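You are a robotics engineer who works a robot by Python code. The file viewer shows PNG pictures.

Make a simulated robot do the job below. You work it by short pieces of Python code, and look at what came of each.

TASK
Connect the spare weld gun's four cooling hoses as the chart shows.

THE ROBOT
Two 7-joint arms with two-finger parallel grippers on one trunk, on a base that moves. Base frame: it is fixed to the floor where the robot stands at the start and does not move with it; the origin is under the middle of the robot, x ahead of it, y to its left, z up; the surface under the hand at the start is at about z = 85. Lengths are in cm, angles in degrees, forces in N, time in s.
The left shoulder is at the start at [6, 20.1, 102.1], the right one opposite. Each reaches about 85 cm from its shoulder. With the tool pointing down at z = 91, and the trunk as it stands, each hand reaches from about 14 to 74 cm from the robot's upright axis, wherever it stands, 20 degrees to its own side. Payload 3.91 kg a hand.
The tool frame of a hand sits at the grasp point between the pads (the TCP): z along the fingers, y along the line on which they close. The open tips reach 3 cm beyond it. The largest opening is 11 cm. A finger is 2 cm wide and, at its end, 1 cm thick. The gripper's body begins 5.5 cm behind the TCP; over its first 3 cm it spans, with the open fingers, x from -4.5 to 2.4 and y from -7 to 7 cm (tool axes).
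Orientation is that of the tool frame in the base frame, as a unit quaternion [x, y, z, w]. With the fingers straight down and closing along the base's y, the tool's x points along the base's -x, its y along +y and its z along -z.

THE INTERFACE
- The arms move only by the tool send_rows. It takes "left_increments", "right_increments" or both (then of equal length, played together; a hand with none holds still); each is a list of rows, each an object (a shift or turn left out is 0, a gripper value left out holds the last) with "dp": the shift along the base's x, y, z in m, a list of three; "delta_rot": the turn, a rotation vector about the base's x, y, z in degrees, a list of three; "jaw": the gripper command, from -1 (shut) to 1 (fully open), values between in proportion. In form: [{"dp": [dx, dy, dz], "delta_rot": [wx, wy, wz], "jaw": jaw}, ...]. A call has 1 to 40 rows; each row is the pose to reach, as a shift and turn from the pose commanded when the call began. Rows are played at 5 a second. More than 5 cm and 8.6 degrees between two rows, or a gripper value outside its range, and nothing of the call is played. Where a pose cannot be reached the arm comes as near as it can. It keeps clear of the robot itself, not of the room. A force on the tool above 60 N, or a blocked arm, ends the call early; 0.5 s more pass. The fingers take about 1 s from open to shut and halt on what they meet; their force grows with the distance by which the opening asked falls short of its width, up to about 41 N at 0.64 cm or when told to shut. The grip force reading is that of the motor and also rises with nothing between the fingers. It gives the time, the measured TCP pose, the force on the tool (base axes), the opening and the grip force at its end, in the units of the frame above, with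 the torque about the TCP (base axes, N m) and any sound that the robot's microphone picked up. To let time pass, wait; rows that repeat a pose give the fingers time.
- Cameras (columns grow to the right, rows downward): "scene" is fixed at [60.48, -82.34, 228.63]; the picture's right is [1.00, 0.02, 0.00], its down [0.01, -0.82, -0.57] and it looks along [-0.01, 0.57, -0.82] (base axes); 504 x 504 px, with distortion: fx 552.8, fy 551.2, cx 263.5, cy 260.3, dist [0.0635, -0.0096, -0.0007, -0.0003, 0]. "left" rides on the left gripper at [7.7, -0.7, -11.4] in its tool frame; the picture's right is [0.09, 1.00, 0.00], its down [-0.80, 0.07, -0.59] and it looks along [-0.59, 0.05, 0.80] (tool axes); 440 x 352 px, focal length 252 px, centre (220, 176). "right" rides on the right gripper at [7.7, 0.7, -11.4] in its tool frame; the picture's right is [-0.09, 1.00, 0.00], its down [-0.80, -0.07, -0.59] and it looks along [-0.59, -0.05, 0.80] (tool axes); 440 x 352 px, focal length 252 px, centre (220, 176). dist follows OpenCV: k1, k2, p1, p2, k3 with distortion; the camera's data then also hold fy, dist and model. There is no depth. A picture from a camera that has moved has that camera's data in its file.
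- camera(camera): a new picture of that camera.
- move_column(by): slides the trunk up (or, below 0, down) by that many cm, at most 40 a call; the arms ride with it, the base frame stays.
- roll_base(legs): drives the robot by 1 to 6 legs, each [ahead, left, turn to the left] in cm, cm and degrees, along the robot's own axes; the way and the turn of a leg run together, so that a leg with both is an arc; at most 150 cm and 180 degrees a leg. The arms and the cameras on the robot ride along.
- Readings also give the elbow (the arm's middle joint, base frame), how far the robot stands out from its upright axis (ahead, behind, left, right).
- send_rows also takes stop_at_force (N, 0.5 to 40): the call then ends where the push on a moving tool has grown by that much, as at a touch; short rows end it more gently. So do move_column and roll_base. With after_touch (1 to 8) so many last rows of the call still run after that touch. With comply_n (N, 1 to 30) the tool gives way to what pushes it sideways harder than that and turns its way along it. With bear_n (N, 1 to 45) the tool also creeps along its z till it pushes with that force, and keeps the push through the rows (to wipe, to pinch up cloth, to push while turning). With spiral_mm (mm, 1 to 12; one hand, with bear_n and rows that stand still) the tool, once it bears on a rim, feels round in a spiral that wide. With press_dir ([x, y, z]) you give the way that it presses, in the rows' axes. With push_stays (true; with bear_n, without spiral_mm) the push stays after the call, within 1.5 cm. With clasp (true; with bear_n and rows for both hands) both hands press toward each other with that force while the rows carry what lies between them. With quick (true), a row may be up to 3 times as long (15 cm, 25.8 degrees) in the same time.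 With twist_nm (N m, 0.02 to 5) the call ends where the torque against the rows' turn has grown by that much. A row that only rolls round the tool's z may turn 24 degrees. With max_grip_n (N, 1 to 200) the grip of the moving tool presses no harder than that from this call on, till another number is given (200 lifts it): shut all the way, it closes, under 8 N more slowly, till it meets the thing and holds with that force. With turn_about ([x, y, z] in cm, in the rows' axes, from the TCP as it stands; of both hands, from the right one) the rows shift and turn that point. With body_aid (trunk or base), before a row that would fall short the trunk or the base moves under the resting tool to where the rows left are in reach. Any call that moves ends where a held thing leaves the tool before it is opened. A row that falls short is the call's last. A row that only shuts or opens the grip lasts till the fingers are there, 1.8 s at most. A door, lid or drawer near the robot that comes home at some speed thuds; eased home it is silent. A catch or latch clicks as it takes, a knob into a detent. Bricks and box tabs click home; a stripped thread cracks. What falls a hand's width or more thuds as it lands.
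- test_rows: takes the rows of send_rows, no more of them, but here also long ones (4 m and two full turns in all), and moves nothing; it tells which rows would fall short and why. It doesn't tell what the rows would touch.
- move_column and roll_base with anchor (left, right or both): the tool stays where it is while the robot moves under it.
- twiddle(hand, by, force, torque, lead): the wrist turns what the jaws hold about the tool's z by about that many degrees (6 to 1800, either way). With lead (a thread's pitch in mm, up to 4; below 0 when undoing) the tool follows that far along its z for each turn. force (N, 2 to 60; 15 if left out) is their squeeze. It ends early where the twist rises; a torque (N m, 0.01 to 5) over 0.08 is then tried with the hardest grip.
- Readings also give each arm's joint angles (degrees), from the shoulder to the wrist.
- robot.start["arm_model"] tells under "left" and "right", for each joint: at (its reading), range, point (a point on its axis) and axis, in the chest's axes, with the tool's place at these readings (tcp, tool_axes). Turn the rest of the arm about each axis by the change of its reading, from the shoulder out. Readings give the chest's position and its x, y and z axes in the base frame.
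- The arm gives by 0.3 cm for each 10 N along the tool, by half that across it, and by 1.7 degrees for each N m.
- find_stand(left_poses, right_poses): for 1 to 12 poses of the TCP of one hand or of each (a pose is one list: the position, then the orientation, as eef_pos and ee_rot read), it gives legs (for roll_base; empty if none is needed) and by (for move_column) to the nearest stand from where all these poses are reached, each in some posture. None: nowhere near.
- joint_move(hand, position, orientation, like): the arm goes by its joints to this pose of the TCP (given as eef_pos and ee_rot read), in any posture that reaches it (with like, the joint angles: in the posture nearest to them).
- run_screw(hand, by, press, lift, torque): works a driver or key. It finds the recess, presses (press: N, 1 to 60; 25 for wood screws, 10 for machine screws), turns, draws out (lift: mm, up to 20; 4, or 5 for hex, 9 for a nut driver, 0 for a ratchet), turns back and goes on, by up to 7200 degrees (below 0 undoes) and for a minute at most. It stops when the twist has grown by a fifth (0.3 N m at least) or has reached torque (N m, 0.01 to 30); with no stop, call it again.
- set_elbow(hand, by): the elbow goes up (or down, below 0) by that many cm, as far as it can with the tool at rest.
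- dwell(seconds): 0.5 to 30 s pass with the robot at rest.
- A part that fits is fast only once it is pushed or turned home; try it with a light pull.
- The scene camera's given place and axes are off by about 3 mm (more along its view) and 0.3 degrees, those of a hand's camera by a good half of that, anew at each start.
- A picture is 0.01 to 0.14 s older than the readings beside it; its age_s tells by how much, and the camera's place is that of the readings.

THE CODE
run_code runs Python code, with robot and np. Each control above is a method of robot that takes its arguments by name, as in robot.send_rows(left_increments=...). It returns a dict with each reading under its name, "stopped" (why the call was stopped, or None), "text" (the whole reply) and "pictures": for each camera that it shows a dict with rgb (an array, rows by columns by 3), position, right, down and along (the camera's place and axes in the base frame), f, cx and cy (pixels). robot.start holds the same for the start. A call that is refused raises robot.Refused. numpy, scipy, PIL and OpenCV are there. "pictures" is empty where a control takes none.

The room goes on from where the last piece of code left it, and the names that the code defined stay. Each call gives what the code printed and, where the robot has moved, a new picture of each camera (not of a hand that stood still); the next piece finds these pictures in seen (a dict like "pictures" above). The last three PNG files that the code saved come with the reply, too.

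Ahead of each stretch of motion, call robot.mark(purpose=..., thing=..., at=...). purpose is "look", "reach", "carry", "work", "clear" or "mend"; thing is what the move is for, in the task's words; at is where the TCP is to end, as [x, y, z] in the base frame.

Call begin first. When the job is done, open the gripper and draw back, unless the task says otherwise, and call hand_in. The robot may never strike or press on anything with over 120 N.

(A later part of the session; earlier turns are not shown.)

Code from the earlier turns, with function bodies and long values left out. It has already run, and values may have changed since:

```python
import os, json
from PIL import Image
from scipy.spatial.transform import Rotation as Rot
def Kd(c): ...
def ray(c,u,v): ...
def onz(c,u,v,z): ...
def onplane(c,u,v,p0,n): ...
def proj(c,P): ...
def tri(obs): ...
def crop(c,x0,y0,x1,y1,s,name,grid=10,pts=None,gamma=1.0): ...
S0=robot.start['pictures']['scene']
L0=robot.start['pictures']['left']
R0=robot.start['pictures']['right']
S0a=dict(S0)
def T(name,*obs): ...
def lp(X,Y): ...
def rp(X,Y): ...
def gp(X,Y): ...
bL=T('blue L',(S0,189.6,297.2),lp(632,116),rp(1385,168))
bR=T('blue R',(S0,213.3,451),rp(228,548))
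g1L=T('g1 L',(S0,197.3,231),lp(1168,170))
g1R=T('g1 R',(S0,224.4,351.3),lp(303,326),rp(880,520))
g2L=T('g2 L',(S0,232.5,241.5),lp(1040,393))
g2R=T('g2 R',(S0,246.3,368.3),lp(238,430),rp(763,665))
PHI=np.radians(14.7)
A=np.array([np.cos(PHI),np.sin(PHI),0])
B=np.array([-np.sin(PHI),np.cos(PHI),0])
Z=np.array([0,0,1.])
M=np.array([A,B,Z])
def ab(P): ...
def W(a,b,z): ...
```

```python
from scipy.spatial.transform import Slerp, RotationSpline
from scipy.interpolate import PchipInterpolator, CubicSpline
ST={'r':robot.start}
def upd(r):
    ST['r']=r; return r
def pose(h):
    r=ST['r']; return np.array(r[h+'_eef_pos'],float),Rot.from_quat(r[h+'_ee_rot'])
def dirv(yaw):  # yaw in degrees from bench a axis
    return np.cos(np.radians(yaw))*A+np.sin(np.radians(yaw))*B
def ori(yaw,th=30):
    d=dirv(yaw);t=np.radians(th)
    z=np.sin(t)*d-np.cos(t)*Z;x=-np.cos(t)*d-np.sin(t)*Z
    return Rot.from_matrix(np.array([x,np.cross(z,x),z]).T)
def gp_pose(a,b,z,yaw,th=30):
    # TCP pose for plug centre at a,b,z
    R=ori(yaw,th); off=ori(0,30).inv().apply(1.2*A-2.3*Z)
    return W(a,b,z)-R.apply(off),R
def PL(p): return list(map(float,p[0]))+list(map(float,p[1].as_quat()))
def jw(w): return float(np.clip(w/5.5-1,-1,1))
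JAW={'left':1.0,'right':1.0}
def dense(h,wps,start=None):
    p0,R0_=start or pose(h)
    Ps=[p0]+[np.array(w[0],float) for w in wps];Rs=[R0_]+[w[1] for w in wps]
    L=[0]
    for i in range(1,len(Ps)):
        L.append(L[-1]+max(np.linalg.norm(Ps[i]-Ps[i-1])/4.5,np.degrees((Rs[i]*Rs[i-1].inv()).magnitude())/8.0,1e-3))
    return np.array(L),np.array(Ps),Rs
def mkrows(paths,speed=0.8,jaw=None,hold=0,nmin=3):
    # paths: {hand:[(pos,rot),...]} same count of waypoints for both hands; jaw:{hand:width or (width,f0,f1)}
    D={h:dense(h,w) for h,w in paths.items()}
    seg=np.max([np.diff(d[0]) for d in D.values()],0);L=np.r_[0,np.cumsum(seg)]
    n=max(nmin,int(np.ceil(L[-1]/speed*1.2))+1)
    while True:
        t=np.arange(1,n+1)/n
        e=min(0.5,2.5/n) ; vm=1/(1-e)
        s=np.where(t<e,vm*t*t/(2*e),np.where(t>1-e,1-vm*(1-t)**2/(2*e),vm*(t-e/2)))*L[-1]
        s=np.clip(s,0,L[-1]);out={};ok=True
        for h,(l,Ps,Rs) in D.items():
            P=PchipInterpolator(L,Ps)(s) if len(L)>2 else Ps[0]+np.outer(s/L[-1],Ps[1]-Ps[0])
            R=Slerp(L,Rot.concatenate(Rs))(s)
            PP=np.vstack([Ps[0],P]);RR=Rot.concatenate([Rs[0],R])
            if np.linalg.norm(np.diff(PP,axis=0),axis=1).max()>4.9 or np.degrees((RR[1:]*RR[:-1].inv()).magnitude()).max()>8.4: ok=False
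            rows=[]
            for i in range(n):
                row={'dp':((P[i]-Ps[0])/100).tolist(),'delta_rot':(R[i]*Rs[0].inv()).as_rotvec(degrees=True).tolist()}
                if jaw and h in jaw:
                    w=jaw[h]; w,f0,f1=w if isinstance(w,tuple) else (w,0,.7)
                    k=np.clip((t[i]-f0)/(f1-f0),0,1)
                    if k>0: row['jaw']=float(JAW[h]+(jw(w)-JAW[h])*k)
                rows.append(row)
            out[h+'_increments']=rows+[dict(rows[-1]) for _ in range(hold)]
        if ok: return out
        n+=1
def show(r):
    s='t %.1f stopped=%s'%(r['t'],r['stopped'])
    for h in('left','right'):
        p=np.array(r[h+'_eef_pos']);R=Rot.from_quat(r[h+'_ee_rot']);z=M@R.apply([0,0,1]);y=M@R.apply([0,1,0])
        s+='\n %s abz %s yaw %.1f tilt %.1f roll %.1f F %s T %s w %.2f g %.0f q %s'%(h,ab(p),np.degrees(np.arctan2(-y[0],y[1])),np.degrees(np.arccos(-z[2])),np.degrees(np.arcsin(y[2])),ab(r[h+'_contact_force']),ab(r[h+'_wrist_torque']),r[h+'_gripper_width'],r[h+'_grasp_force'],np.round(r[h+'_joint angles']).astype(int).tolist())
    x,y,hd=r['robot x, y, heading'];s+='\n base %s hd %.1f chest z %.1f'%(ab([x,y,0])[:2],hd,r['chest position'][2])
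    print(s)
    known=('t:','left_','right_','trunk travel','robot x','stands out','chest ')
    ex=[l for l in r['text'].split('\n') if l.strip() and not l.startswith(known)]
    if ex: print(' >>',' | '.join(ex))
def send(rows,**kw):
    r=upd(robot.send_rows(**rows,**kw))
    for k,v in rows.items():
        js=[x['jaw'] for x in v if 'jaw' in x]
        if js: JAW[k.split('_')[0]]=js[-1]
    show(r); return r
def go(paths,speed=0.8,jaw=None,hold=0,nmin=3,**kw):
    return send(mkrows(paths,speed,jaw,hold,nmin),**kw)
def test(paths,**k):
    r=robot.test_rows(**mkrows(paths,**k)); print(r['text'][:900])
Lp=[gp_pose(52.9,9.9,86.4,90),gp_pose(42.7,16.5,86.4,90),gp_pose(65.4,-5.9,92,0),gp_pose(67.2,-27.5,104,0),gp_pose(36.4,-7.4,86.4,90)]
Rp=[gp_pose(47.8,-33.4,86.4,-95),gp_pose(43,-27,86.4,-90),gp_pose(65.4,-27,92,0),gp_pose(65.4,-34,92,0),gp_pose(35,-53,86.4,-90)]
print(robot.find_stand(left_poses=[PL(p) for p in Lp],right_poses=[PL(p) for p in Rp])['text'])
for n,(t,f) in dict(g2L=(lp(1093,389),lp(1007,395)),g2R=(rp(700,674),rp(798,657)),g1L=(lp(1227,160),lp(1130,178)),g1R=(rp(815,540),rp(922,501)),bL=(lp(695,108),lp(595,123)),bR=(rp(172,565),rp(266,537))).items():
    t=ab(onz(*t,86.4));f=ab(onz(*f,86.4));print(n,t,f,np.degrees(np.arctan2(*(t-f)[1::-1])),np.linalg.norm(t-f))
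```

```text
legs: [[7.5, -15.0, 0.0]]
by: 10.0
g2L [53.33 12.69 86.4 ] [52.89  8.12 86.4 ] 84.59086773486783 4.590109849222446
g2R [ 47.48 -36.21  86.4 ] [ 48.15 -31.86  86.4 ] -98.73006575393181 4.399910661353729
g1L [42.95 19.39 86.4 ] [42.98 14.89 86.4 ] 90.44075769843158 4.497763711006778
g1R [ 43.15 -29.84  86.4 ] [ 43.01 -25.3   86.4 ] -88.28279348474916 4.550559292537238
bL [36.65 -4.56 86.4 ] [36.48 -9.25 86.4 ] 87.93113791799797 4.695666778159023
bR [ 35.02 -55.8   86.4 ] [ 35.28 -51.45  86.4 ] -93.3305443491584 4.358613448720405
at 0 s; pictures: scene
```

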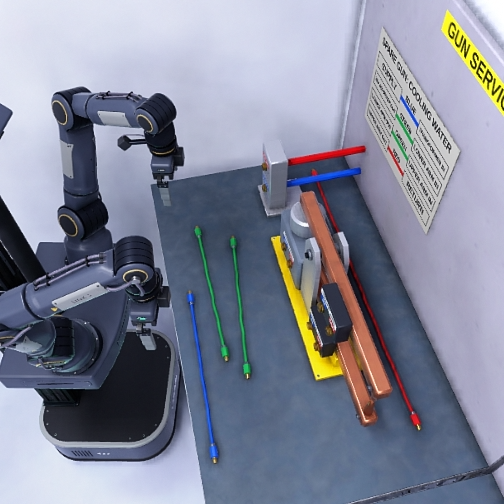

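```python
def legto(a,b,hd=14.7):
    x,y,h=ST['r']['robot x, y, heading'];d=W(a,b,0)[:2]-[x,y];t=hd-h
    an=np.radians(h+t/2);c,s=np.cos(an),np.sin(an)
    k=1 if abs(t)<1e-3 else np.radians(t/2)/np.sin(np.radians(t/2))
    return [float(k*(c*d[0]+s*d[1])),float(k*(-s*d[0]+c*d[1])),float(t)]
robot.mark(purpose='reach',thing='green hose nearest the gun',at=gp_pose(47.8,-33.4,86.4,-98.7)[0].tolist())
leg=legto(1,-19);print(leg)
r=upd(robot.roll_base(legs=[leg]));show(r)
```

```text
[3.5043725752976513, -18.98905618511451, 14.7]
t 1.9 stopped=None
 left abz [ 36.2   -6.09 125.88] yaw -0.2 tilt 0.1 roll -0.1 F [ 0.05 -0.22  0.1 ] T [ 0.02 -0.01  0.  ] w 10.99 g 0 q [-29, 10, 10, 69, -19, 113, 33]
 right abz [ 37.25 -45.11 125.83] yaw -0.2 tilt 0.4 roll 0.2 F [ 0.58 -0.56 -0.6 ] T [-0.01 -0.02 -0.02] w 11.00 g 0 q [-10, 4, 10, 68, -21, 114, 11]
 base [  1.1 -19. ] hd 14.6 chest z 102.0
at 2 s; pictures: scene, right, left
```

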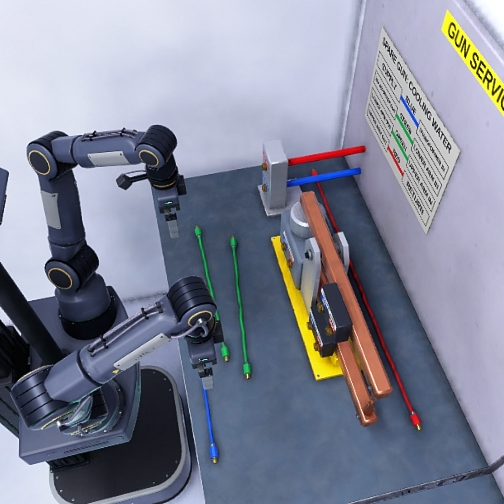

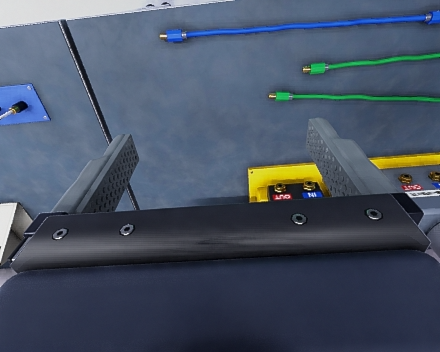

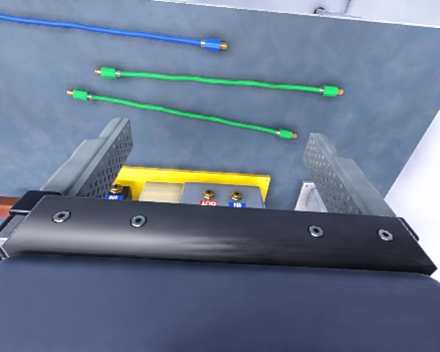

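```python
L1=seen['left'];R1=seen['right']
crop(L1,50,20,360,215,5,'l.png',grid=20)
crop(R1,230,50,440,210,7,'r.png',grid=20)
zt=86.4
def above(p,dz,back=0,yaw=0): return (p[0]+dz*Z-back*dirv(yaw),p[1])
pl=gp_pose(53.05,9.9,zt,84.6);pr=gp_pose(47.9,-33.45,zt,-98.7)
test({'left':[above(pl,6)],'right':[above(pr,6)]},jaw={'left':4.5,'right':4.5})
test({'left':[above(pl,6),pl],'right':[above(pr,6),pr]},jaw={'left':4.5,'right':4.5})
```

```text
every row is in reach
every row is in reach
at 2 s; pictures: scene, l.png, r.png
```

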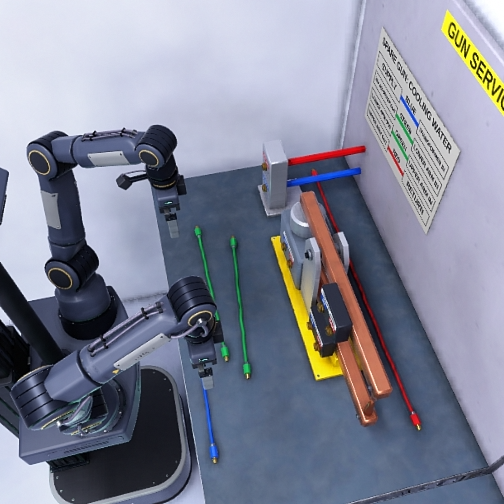

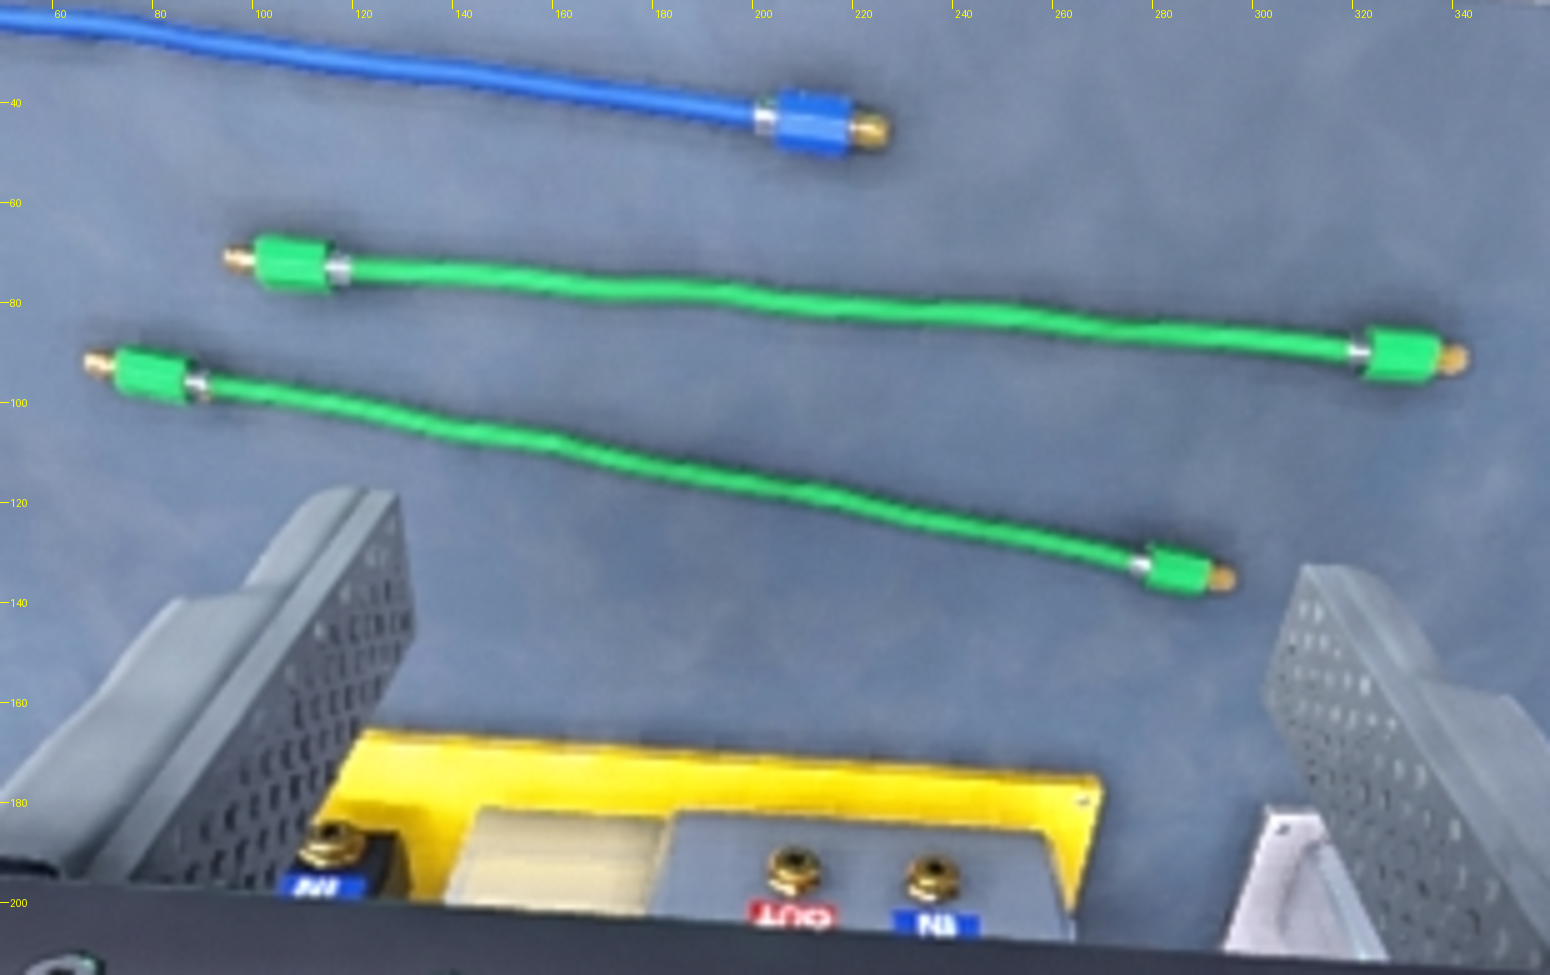

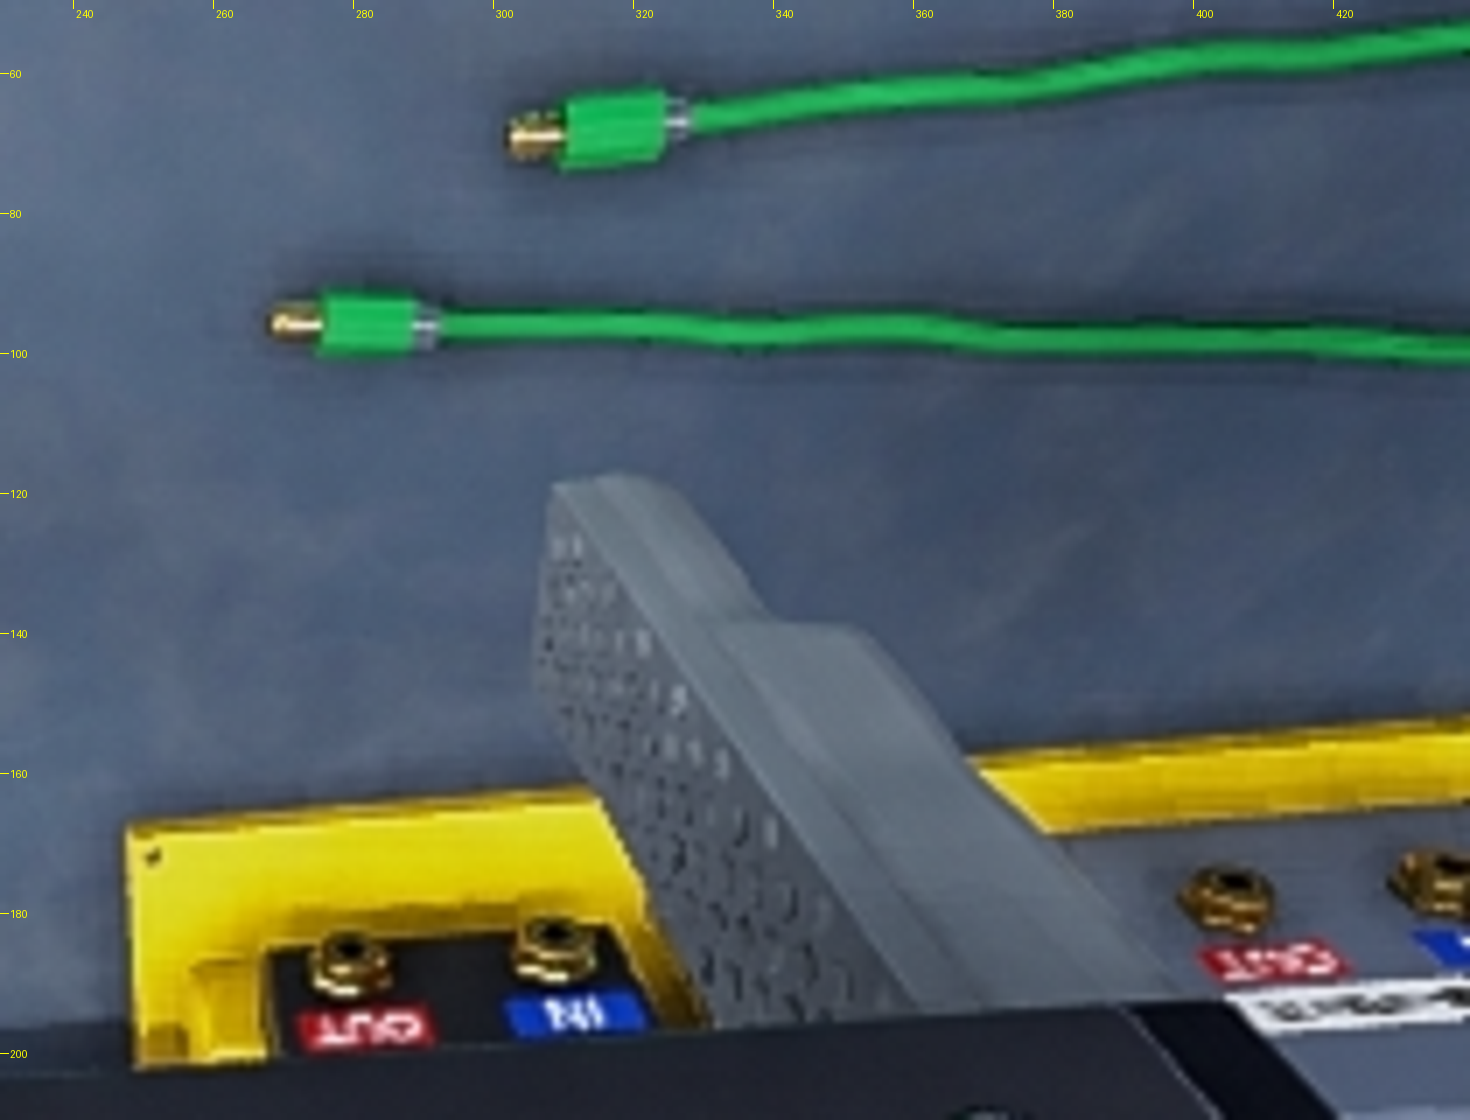

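```python
def px(c,x0,y0,s): return lambda X,Y:(c,x0+X/s-.5,y0+Y/s-.5)
l1=px(L1,50,20,5);r1=px(R1,230,50,7)
def TB(name,*obs):
    P,e=tri(obs); print(name,ab(P),np.round(e,2)); return ab(P)
TB('TOUT',lp(797,689),rp(1473,889),l1(796,860),r1(1235,884))
TB('TIN',lp(907,675),rp(1636,853),l1(934,867),r1(1445,866))
TB('LIN',l1(331,830),r1(555,935))
TB('g2R',lp(238,430),rp(763,665),l1(153,376),r1(369,325))
TB('g1R',lp(303,326),rp(880,520),l1(292,264),r1(614,131))
TB('g2L',lp(1040,393),l1(1178,571))
TB('g1L',lp(1168,170),l1(1403,356))
TB('bL',lp(632,116),rp(1385,168),l1(813,123))
TB('pc2',rp(738,995),r1(153,856));TB('pc1',lp(1030,595),l1(1083,799))
robot.mark(purpose='reach',thing='green hose plugs',at=pr[0].tolist())
r=go({'left':[above(pl,5)],'right':[above(pr,5)]},jaw={'left':4.5,'right':4.5})
```

```text
TOUT [66.64 -6.12 91.95] [0.04 0.05 0.12 0.12]
TIN [66.63  0.39 91.98] [0.05 0.22 0.22 0.08]
LIN [ 66.68 -27.6   91.96] [0.15 0.15]
g2R [ 47.85 -33.48  86.58] [0.08 0.08 0.08 0.1 ]
g1R [ 43.07 -27.13  86.53] [0.07 0.09 0.14 0.12]
g2L [52.92  9.86 86.63] [0.05 0.05]
g1L [42.86 16.65 86.49] [0.04 0.04]
bL [36.51 -7.49 86.46] [0.03 0.11 0.08]
pc2 [ 67.06 -40.05  85.7 ] [0.07 0.07]
pc1 [66.42  8.31 85.88] [0.09 0.09]
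t 7.3 stopped=None
 left abz [52.85  8.7  93.79] yaw 84.5 tilt 29.8 roll 0.2 F [0.54 0.48 0.1 ] T [-0.02 -0.   -0.03] w 4.55 g 0 q [-18, 38, -16, 91, -46, 64, 114]
 right abz [ 47.86 -32.29  93.9 ] yaw -98.6 tilt 30.4 roll -0.1 F [-0.53  0.35  0.5 ] T [0.01 0.01 0.03] w 4.48 g 0 q [-27, 45, -2, 88, -41, 81, 143]
 base [  1.11 -18.99] hd 14.6 chest z 102.1
 >> left joints allow a turn about the tool's z of: [300.0, -130.0] | right joints allow a turn about the tool's z of: [100.0, -330.0]
at 7 s; pictures: scene, right, left
```

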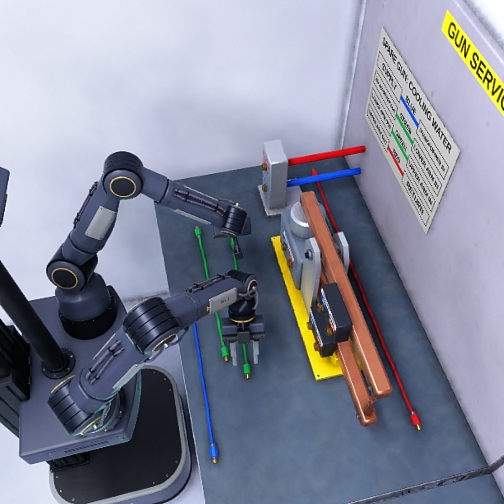

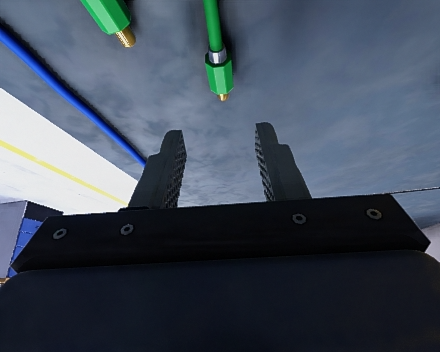

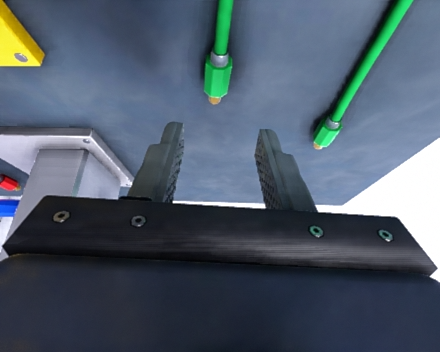

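```python
L2=seen['left'];R2=seen['right']
def wire(a,b,z,yaw,r=1.0,l=2.8):
    c=W(a,b,z);d=dirv(yaw);s=np.cross(Z,d)
    return np.array([c+d*k*l/2+s*j*r for k in(-1,1) for j in(-1,0,1)]+[c+d*(l/2+1.4)])
crop(L2,150,20,300,160,8,'l.png',pts=proj(L2,wire(52.95,9.88,86.5,84.6)))
crop(R2,70,0,290,160,7,'r.png',pts=np.vstack([proj(R2,wire(47.85,-33.48,86.5,-98.7)),proj(R2,wire(43.07,-27.13,86.5,-88.3))]))
```

```text
at 7 s; pictures: l.png, r.png
```

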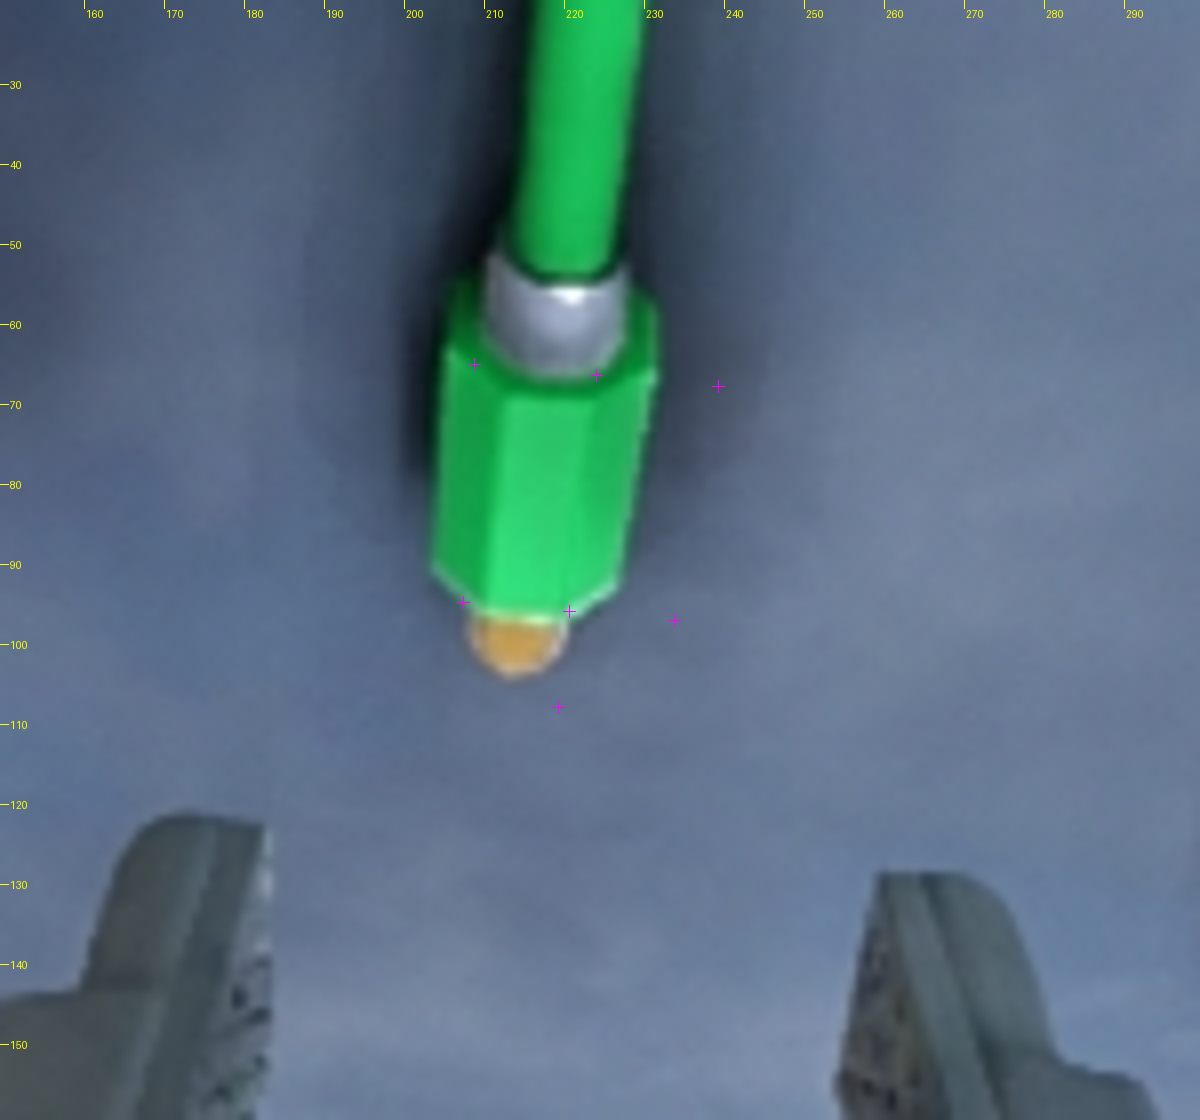

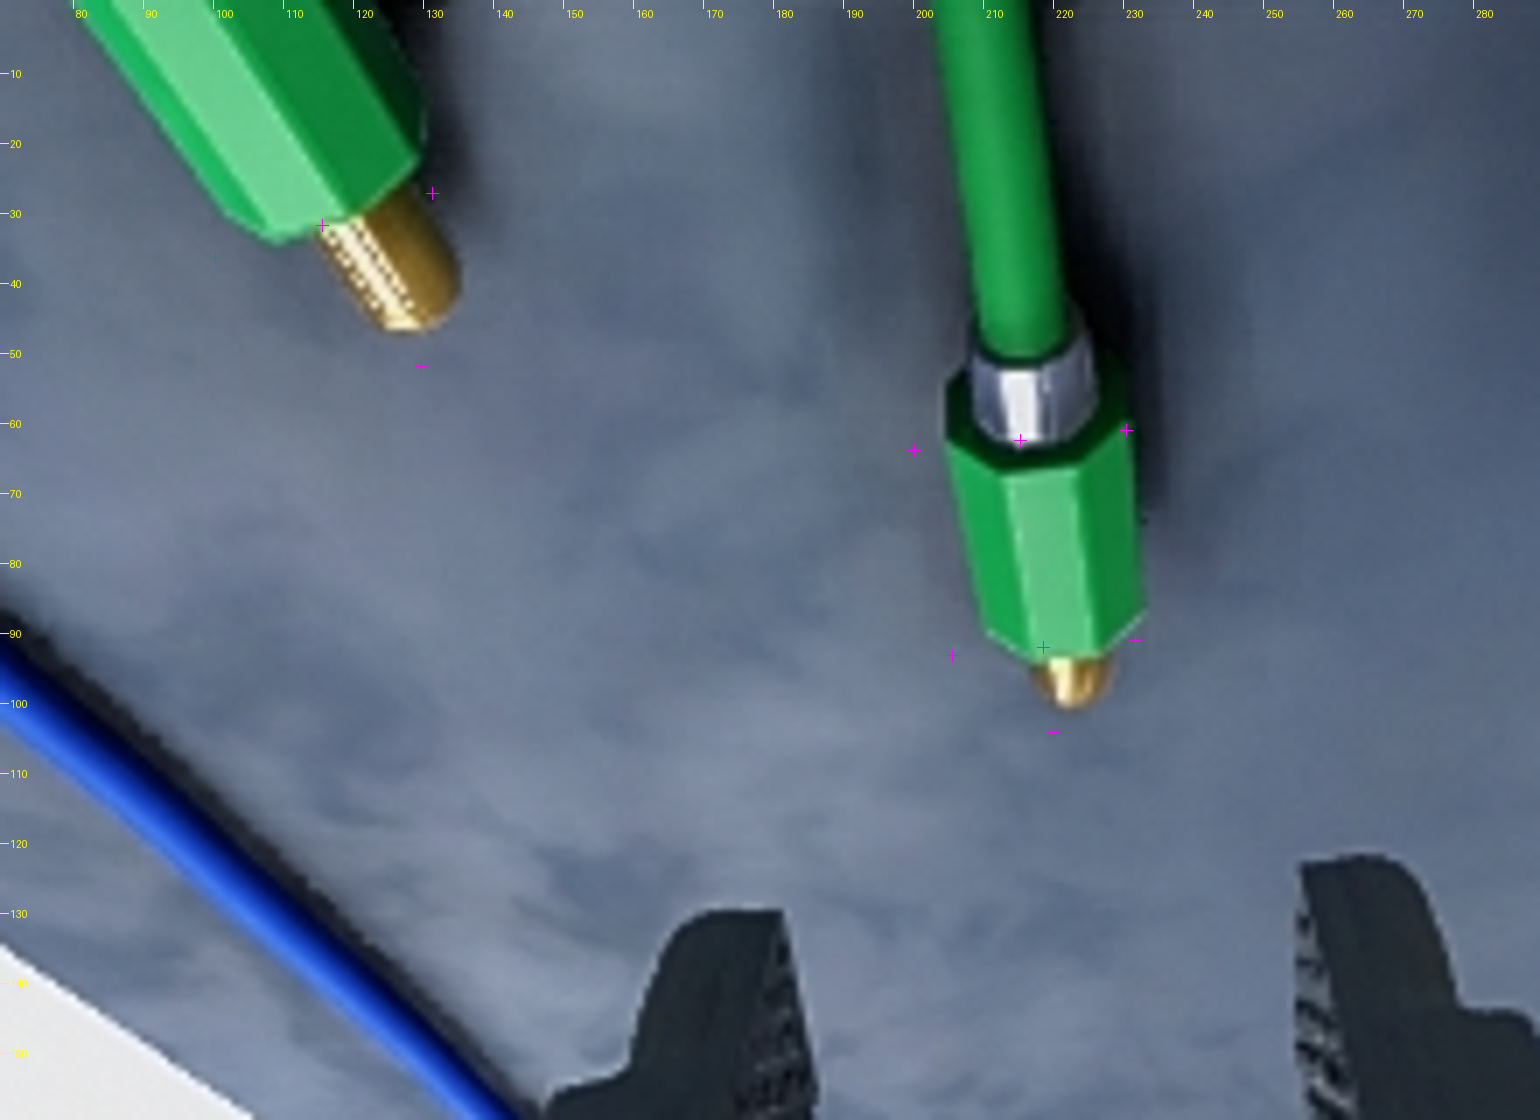

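```python
from scipy.optimize import least_squares
l2=px(L2,150,20,8);r2=px(R2,70,0,7)
def octpts(c,d,w,l,up=Z):
    s=np.cross(up,d);s/=np.linalg.norm(s);u=np.cross(d,s);h=w/2;e=h*np.tan(np.pi/8)
    # picture-left of an upside-down hand camera = tool -y = right of the plug direction (-s)
    cs=[(-h,e),(-e,h),(e,h),(h,e)]
    return np.array([c+d*k*l/2+s*x+u*y for k in(-1,1) for x,y in cs])
def fitplug(close,far,x0):
    def f(x):
        c=W(*x[:3]);P=octpts(c,dirv(x[3]),x[4],x[5]);res=[]
        for p,o in zip(P,close):
            if o: res+=list(proj(o[0],p)[0]-o[1:])
        for o in far: res+=list(proj(o[0],c)[0]-o[1:])
        return res
    s=least_squares(f,x0);print(s.x,np.round(s.fun,1));return s.x
fitplug([r2(946,438),r2(1003,473),r2(1078,467),r2(1128,424),r2(986,630),r2(1032,661),r2(1098,655),r2(1147,612)],[rp(763,665),r1(369,325),l1(153,376),lp(238,430)],[47.8,-33.5,86,-98,1.8,2.8])
fitplug([l2(446,347),l2(506,393),l2(592,400),l2(660,370),l2(431,568),l2(484,612),l2(562,622),l2(620,585)],[lp(1040,393),l1(1178,571)],[53,9.9,86,85,1.8,2.8])
# finger tip corners vs model
for h,c,w in(('left',L2,4.55),('right',R2,4.48)):
    p,R=pose(h);print(h,proj(c,[p+R.apply([x,y*w/2,3]) for x in(1,-1) for y in(-1,1)]).round(1).tolist())
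print(l2(264,824)[1:],l2(878,872)[1:],r2(782,911)[1:],r2(1300,864)[1:])
```

```text
[ 48.05 -33.53  85.9  -97.09   1.72   2.57] [ 0.4  0.5 -0.1  0.3 -0.  -0.   0.1 -0.4 -0.1  0.1  0.2  0.2  0.2  0.1 -0.5  0.3 -0.6 -0.7 -0.6 -0.6  1.3  0.2  2.3 -0.2]
[53.36 10.04 85.64 83.17  1.78  2.63] [ 0.  -0.6 -0.1  0.4  0.2  0.7 -0.3 -0.5  0.3 -0.3  0.1  0.3  0.   0.  -0.2 -0.   0.4 -0.3 -0.7  0. ]
left [[183.6, 124.4], [257.0, 130.4], [183.5, 152.3], [251.7, 157.6]]
right [[180.7, 128.1], [252.3, 122.3], [186.0, 155.2], [252.6, 150.2]]
(182.5, 122.5) (259.25, 128.5) (181.21428571428572, 129.64285714285714) (255.21428571428572, 122.92857142857143)
at 7 s; pictures: none, as the robot has not moved
```

```python
pl=gp_pose(53.33,9.95,85.95,83.3);pr=gp_pose(48.05,-33.5,85.95,-97.2)
robot.mark(purpose='reach',thing='green hose plugs',at=pr[0].tolist())
r=go({'left':[pl],'right':[pr]},speed=.3,stop_at_force=5)
```

```text
t 10.1 stopped=None
 left abz [53.2   8.83 88.31] yaw 83.6 tilt 30.2 roll -0.2 F [-0.17 -0.26  0.  ] T [-0.02  0.03 -0.01] w 4.55 g 0 q [-16, 44, -17, 92, -49, 56, 119]
 right abz [ 48.25 -32.32  88.27] yaw -97.6 tilt 30.1 roll -0.3 F [-0.21  0.78  0.6 ] T [ 0.02  0.01 -0.01] w 4.48 g 0 q [-24, 50, -2, 90, -43, 74, 146]
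 base [  1.11 -18.99] hd 14.6 chest z 102.2
 >> left joints allow a turn about the tool's z of: [300.0, -130.0] | right joints allow a turn about the tool's z of: [100.0, -330.0]
at 10 s; pictures: scene, right, left
```

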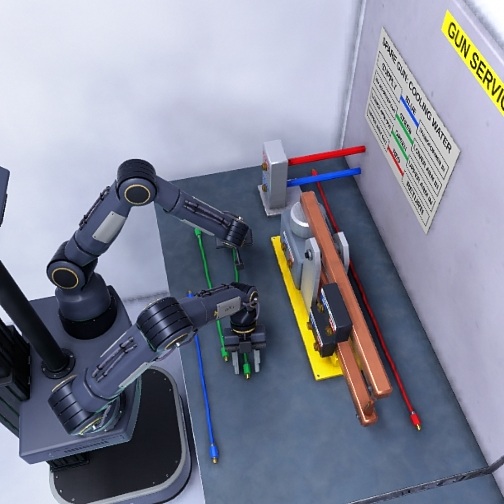

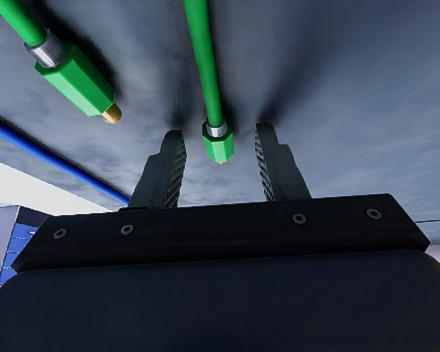

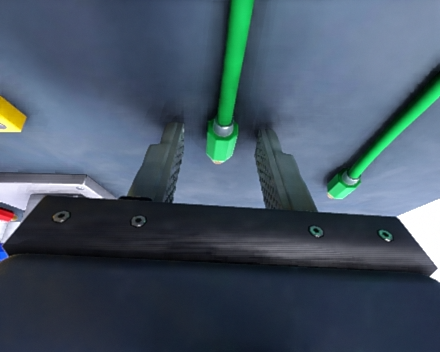

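```python
L3=seen['left'];R3=seen['right']
def grip(hands,w,n=1,**kw):
    return send({h+'_increments':[{'jaw':jw(w)}]*n for h in hands},**kw)
r=grip(['left','right'],0)
L4=r['pictures'].get('left') or robot.camera(camera='left')['pictures']['left'];R4=r['pictures'].get('right') or robot.camera(camera='right')['pictures']['right']
def side(fs,out):
    ims=[Image.open(f) for f in fs];o=Image.new('RGB',(sum(i.width for i in ims),max(i.height for i in ims)));x=0
    for i in ims:o.paste(i,(x,0));x+=i.width
    o.save(out)
os.makedirs('/tmp/c',exist_ok=True)
for n,c,x in(('l',(L3,L4),[53.36,10.04,85.8,83.17]),('r',(R3,R4),[48.05,-33.53,85.9,-97.09])):
    for i in(0,1): crop(c[i],180,90,260,180,10,'/tmp/c/%d.png'%i,pts=proj(c[i],octpts(W(*x[:3]),dirv(x[3]),1.75,2.6)) if i==0 else None,gamma=.8)
    side(['/tmp/c/0.png','/tmp/c/1.png'],n+'.png')
```

```text
t 11.3 stopped=None
 left abz [53.15  8.83 88.36] yaw 83.7 tilt 30.2 roll 0.0 F [0.03 0.51 0.6 ] T [-0.01 -0.01  0.04] w 1.63 g 41 q [-16, 43, -17, 92, -48, 56, 119]
 right abz [ 48.19 -32.26  88.19] yaw -97.7 tilt 29.9 roll -0.4 F [-0.49 -0.7   0.9 ] T [ 0.02  0.01 -0.04] w 1.64 g 41 q [-24, 50, -2, 90, -43, 74, 146]
 base [  1.11 -18.99] hd 14.6 chest z 102.2
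 >> left joints allow a turn about the tool's z of: [300.0, -130.0] | right joints allow a turn about the tool's z of: [100.0, -330.0]
at 11 s; pictures: scene, right, left, 0.png, 1.png, r.png
```

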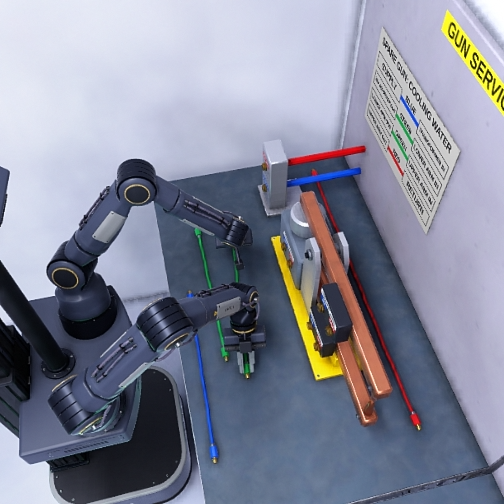

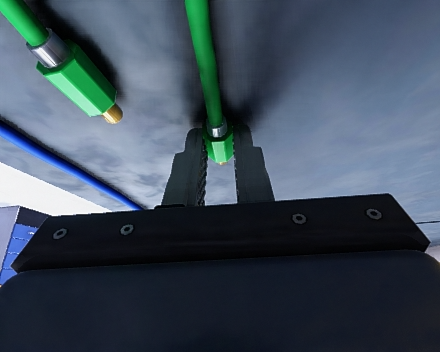

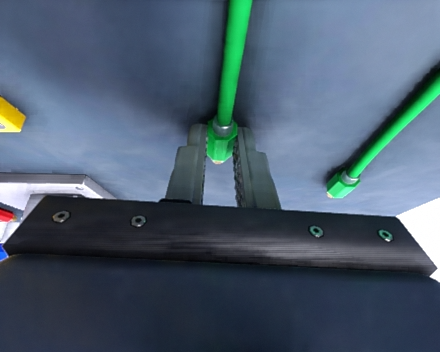

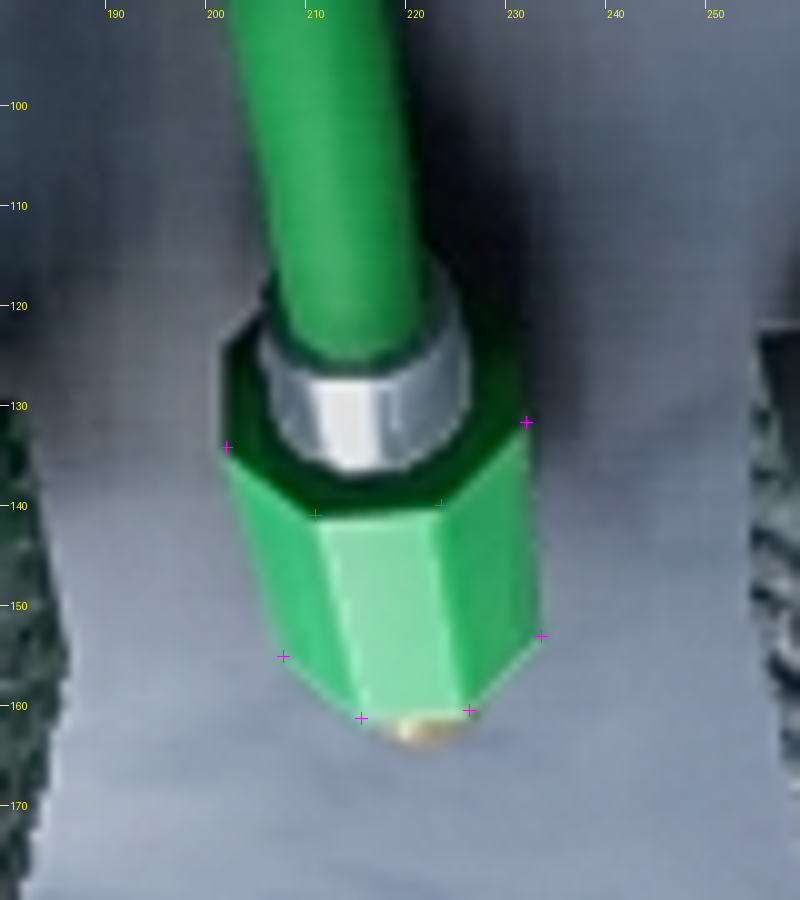

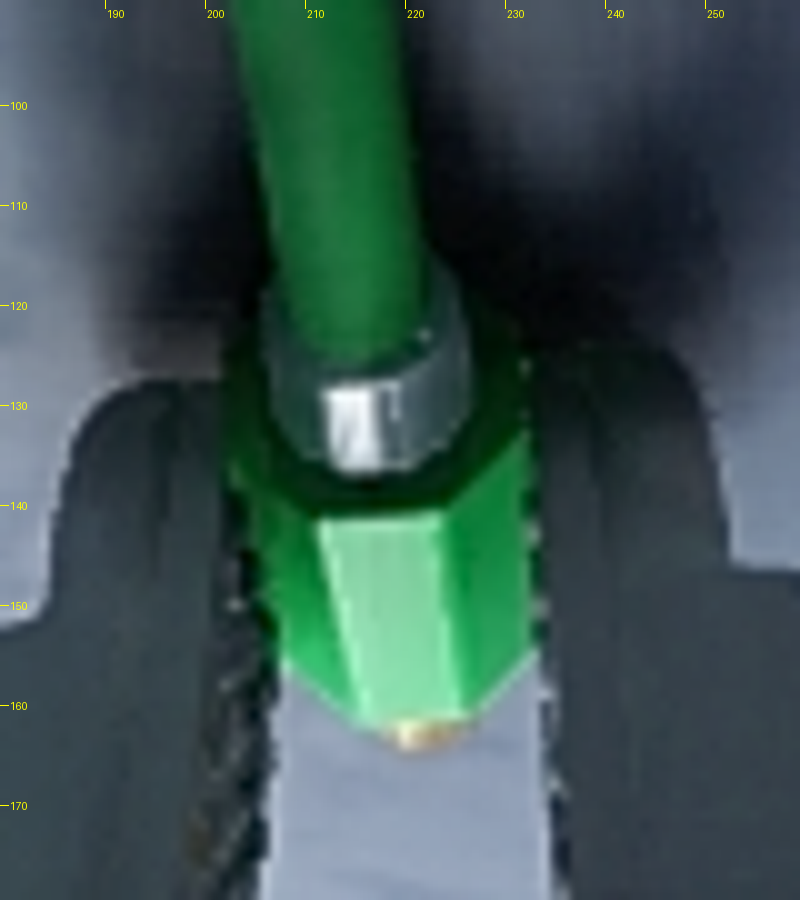

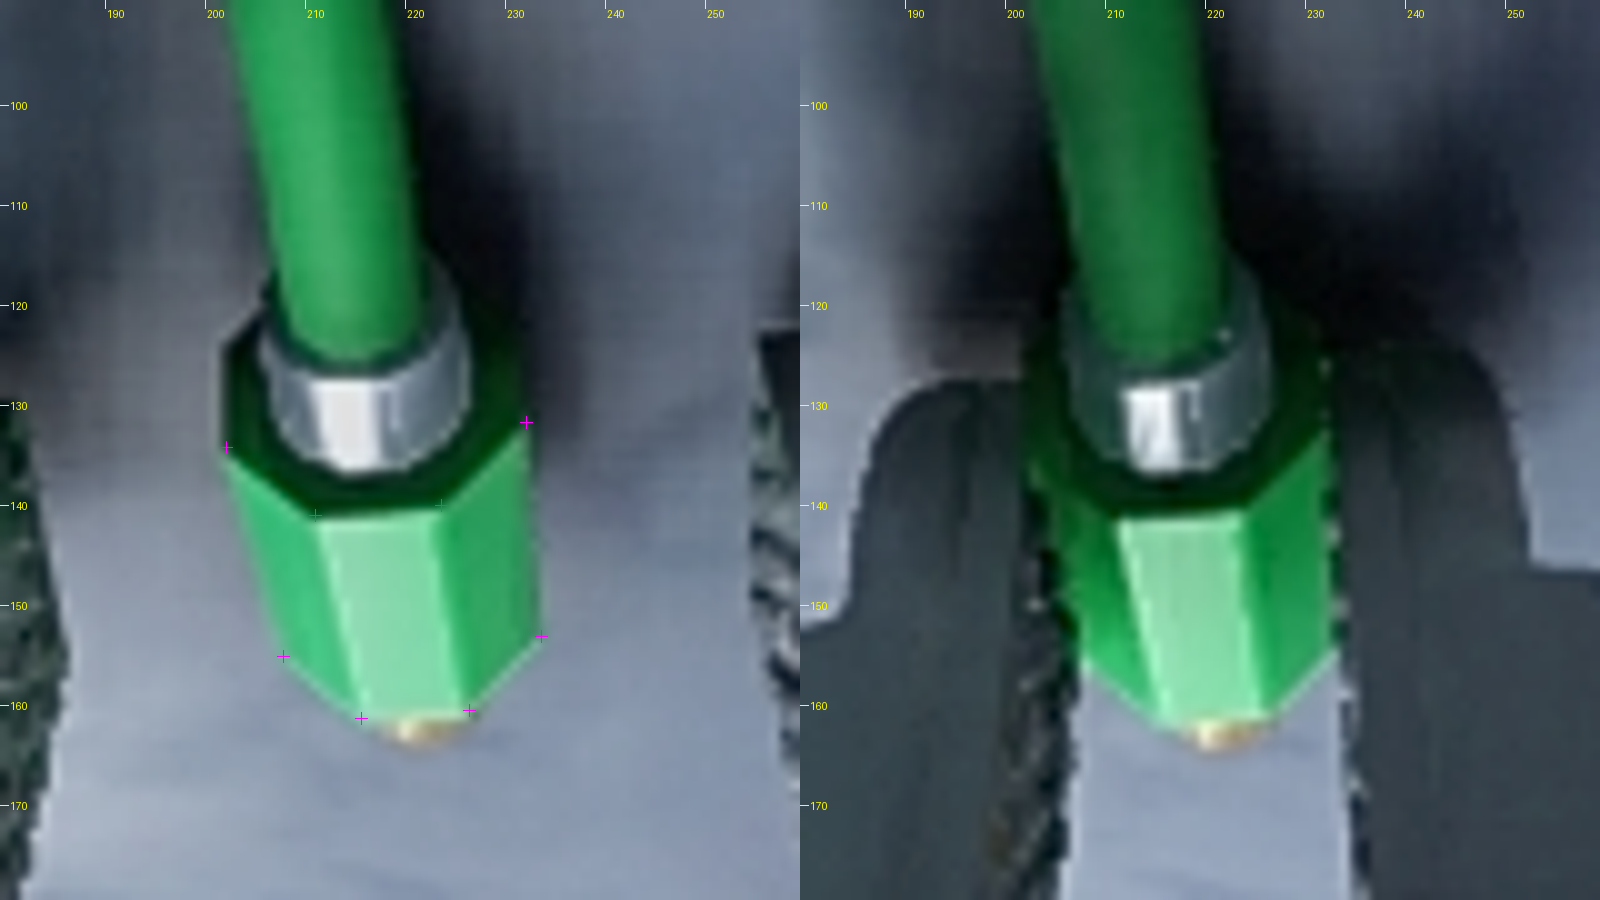

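```python
for n,c,x in(('l',(L3,L4),[53.36,10.04,85.8,83.17]),):
    for i in(0,1): crop(c[i],180,90,260,180,10,'/tmp/c/%d.bmp'%i,pts=proj(c[i],octpts(W(*x[:3]),dirv(x[3]),1.8,2.6)),gamma=.8)
    side(['/tmp/c/0.bmp','/tmp/c/1.bmp'],n+'.png')
G4={h:pose(h) for h in('left','right')}
```

```text
at 11 s; pictures: l.png
```

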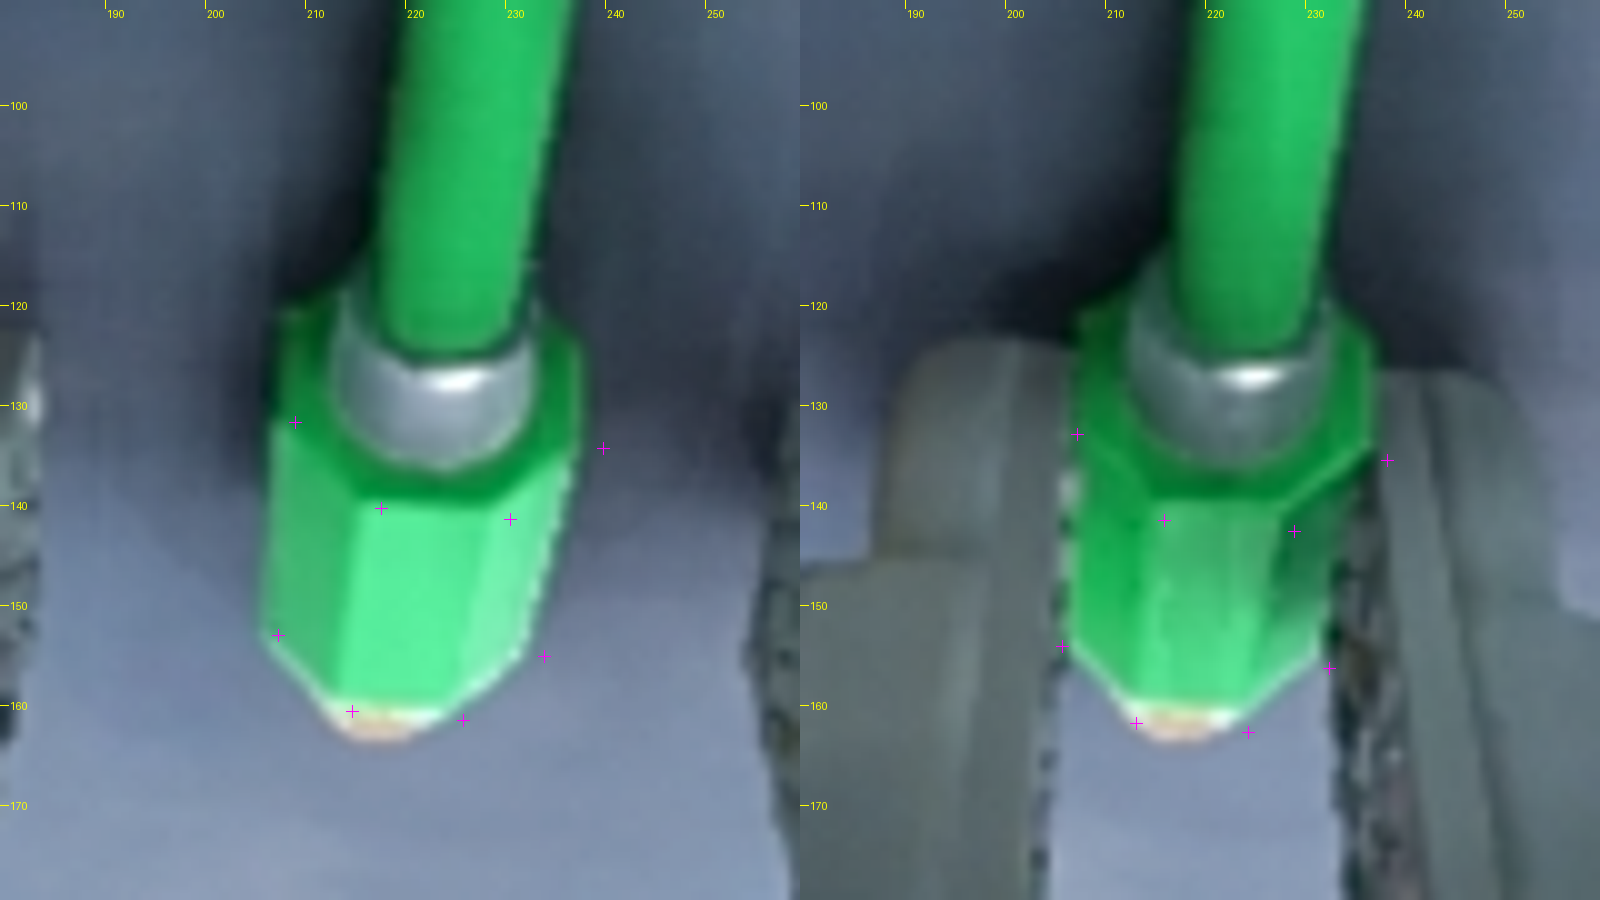

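```python
PORT={'TOUT':np.array([66.65,-6.1,91.95]),'TIN':np.array([66.65,0.4,91.95]),'LIN':np.array([66.65,-27.6,91.95]),'LOUT':np.array([66.65,-34.1,91.95])}
pL=[gp_pose(53.6,9.4,89,80),gp_pose(57.5,2.5,93.5,45),gp_pose(61,-6.1,92.3,0)]
pR=[gp_pose(48.6,-33.2,89,-93),gp_pose(55.5,-31.5,93.5,-50),gp_pose(61,-27.6,92.3,0)]
test({'left':pL,'right':pR})
robot.mark(purpose='carry',thing='green hose to transformer OUT and lower arm IN',at=pL[-1][0].tolist())
r=go({'left':pL,'right':pR},speed=.7)
```

```text
every row is in reach
t 16.4 stopped=None
 left abz [59.89 -6.17 94.54] yaw -0.1 tilt 30.0 roll -0.2 F [ 0.26 -0.17  0.  ] T [ 0.04 -0.01  0.05] w 1.63 g 42 q [-9, 36, 6, 95, -54, 34, 50]
 right abz [ 59.82 -27.71  94.62] yaw 0.4 tilt 29.8 roll 0.3 F [0.1  0.39 0.4 ] T [-0.02 -0.01 -0.05] w 1.64 g 41 q [-8, 40, 15, 92, -62, 41, 58]
 base [  1.11 -18.99] hd 14.6 chest z 102.2
 >> left joints allow a turn about the tool's z of: [230.0, -210.0] | right joints allow a turn about the tool's z of: [200.0, -230.0]
at 16 s; pictures: scene, right, left
```

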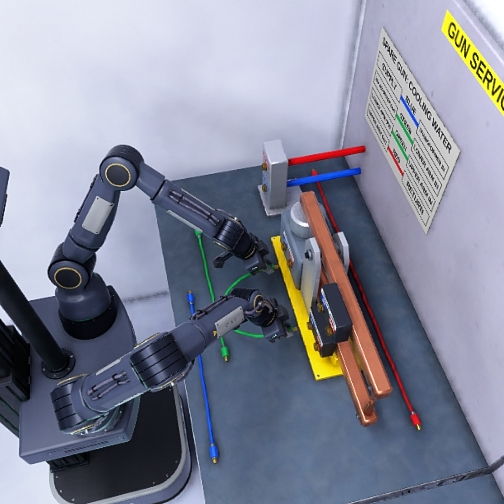

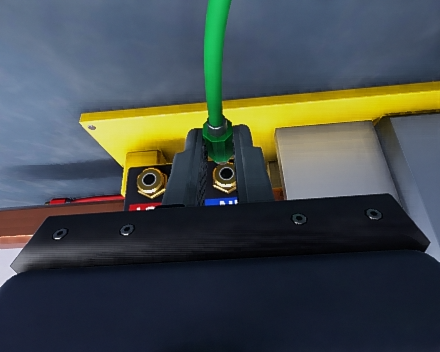

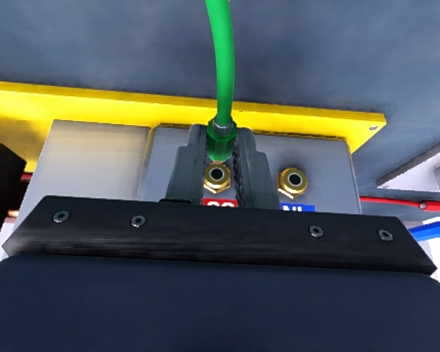

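```python
L5=seen['left'];R5=seen['right'];G5={h:pose(h) for h in('left','right')}
crop(L5,190,105,320,215,11,'l.png',pts=proj(L5,[W(*PORT['TOUT']),W(*PORT['TIN'])]),gamma=.8)
crop(R5,125,105,255,215,11,'r.png',pts=proj(R5,[W(*PORT['LOUT']),W(*PORT['LIN'])]),gamma=.7)
```

```text
at 16 s; pictures: l.png, r.png
```

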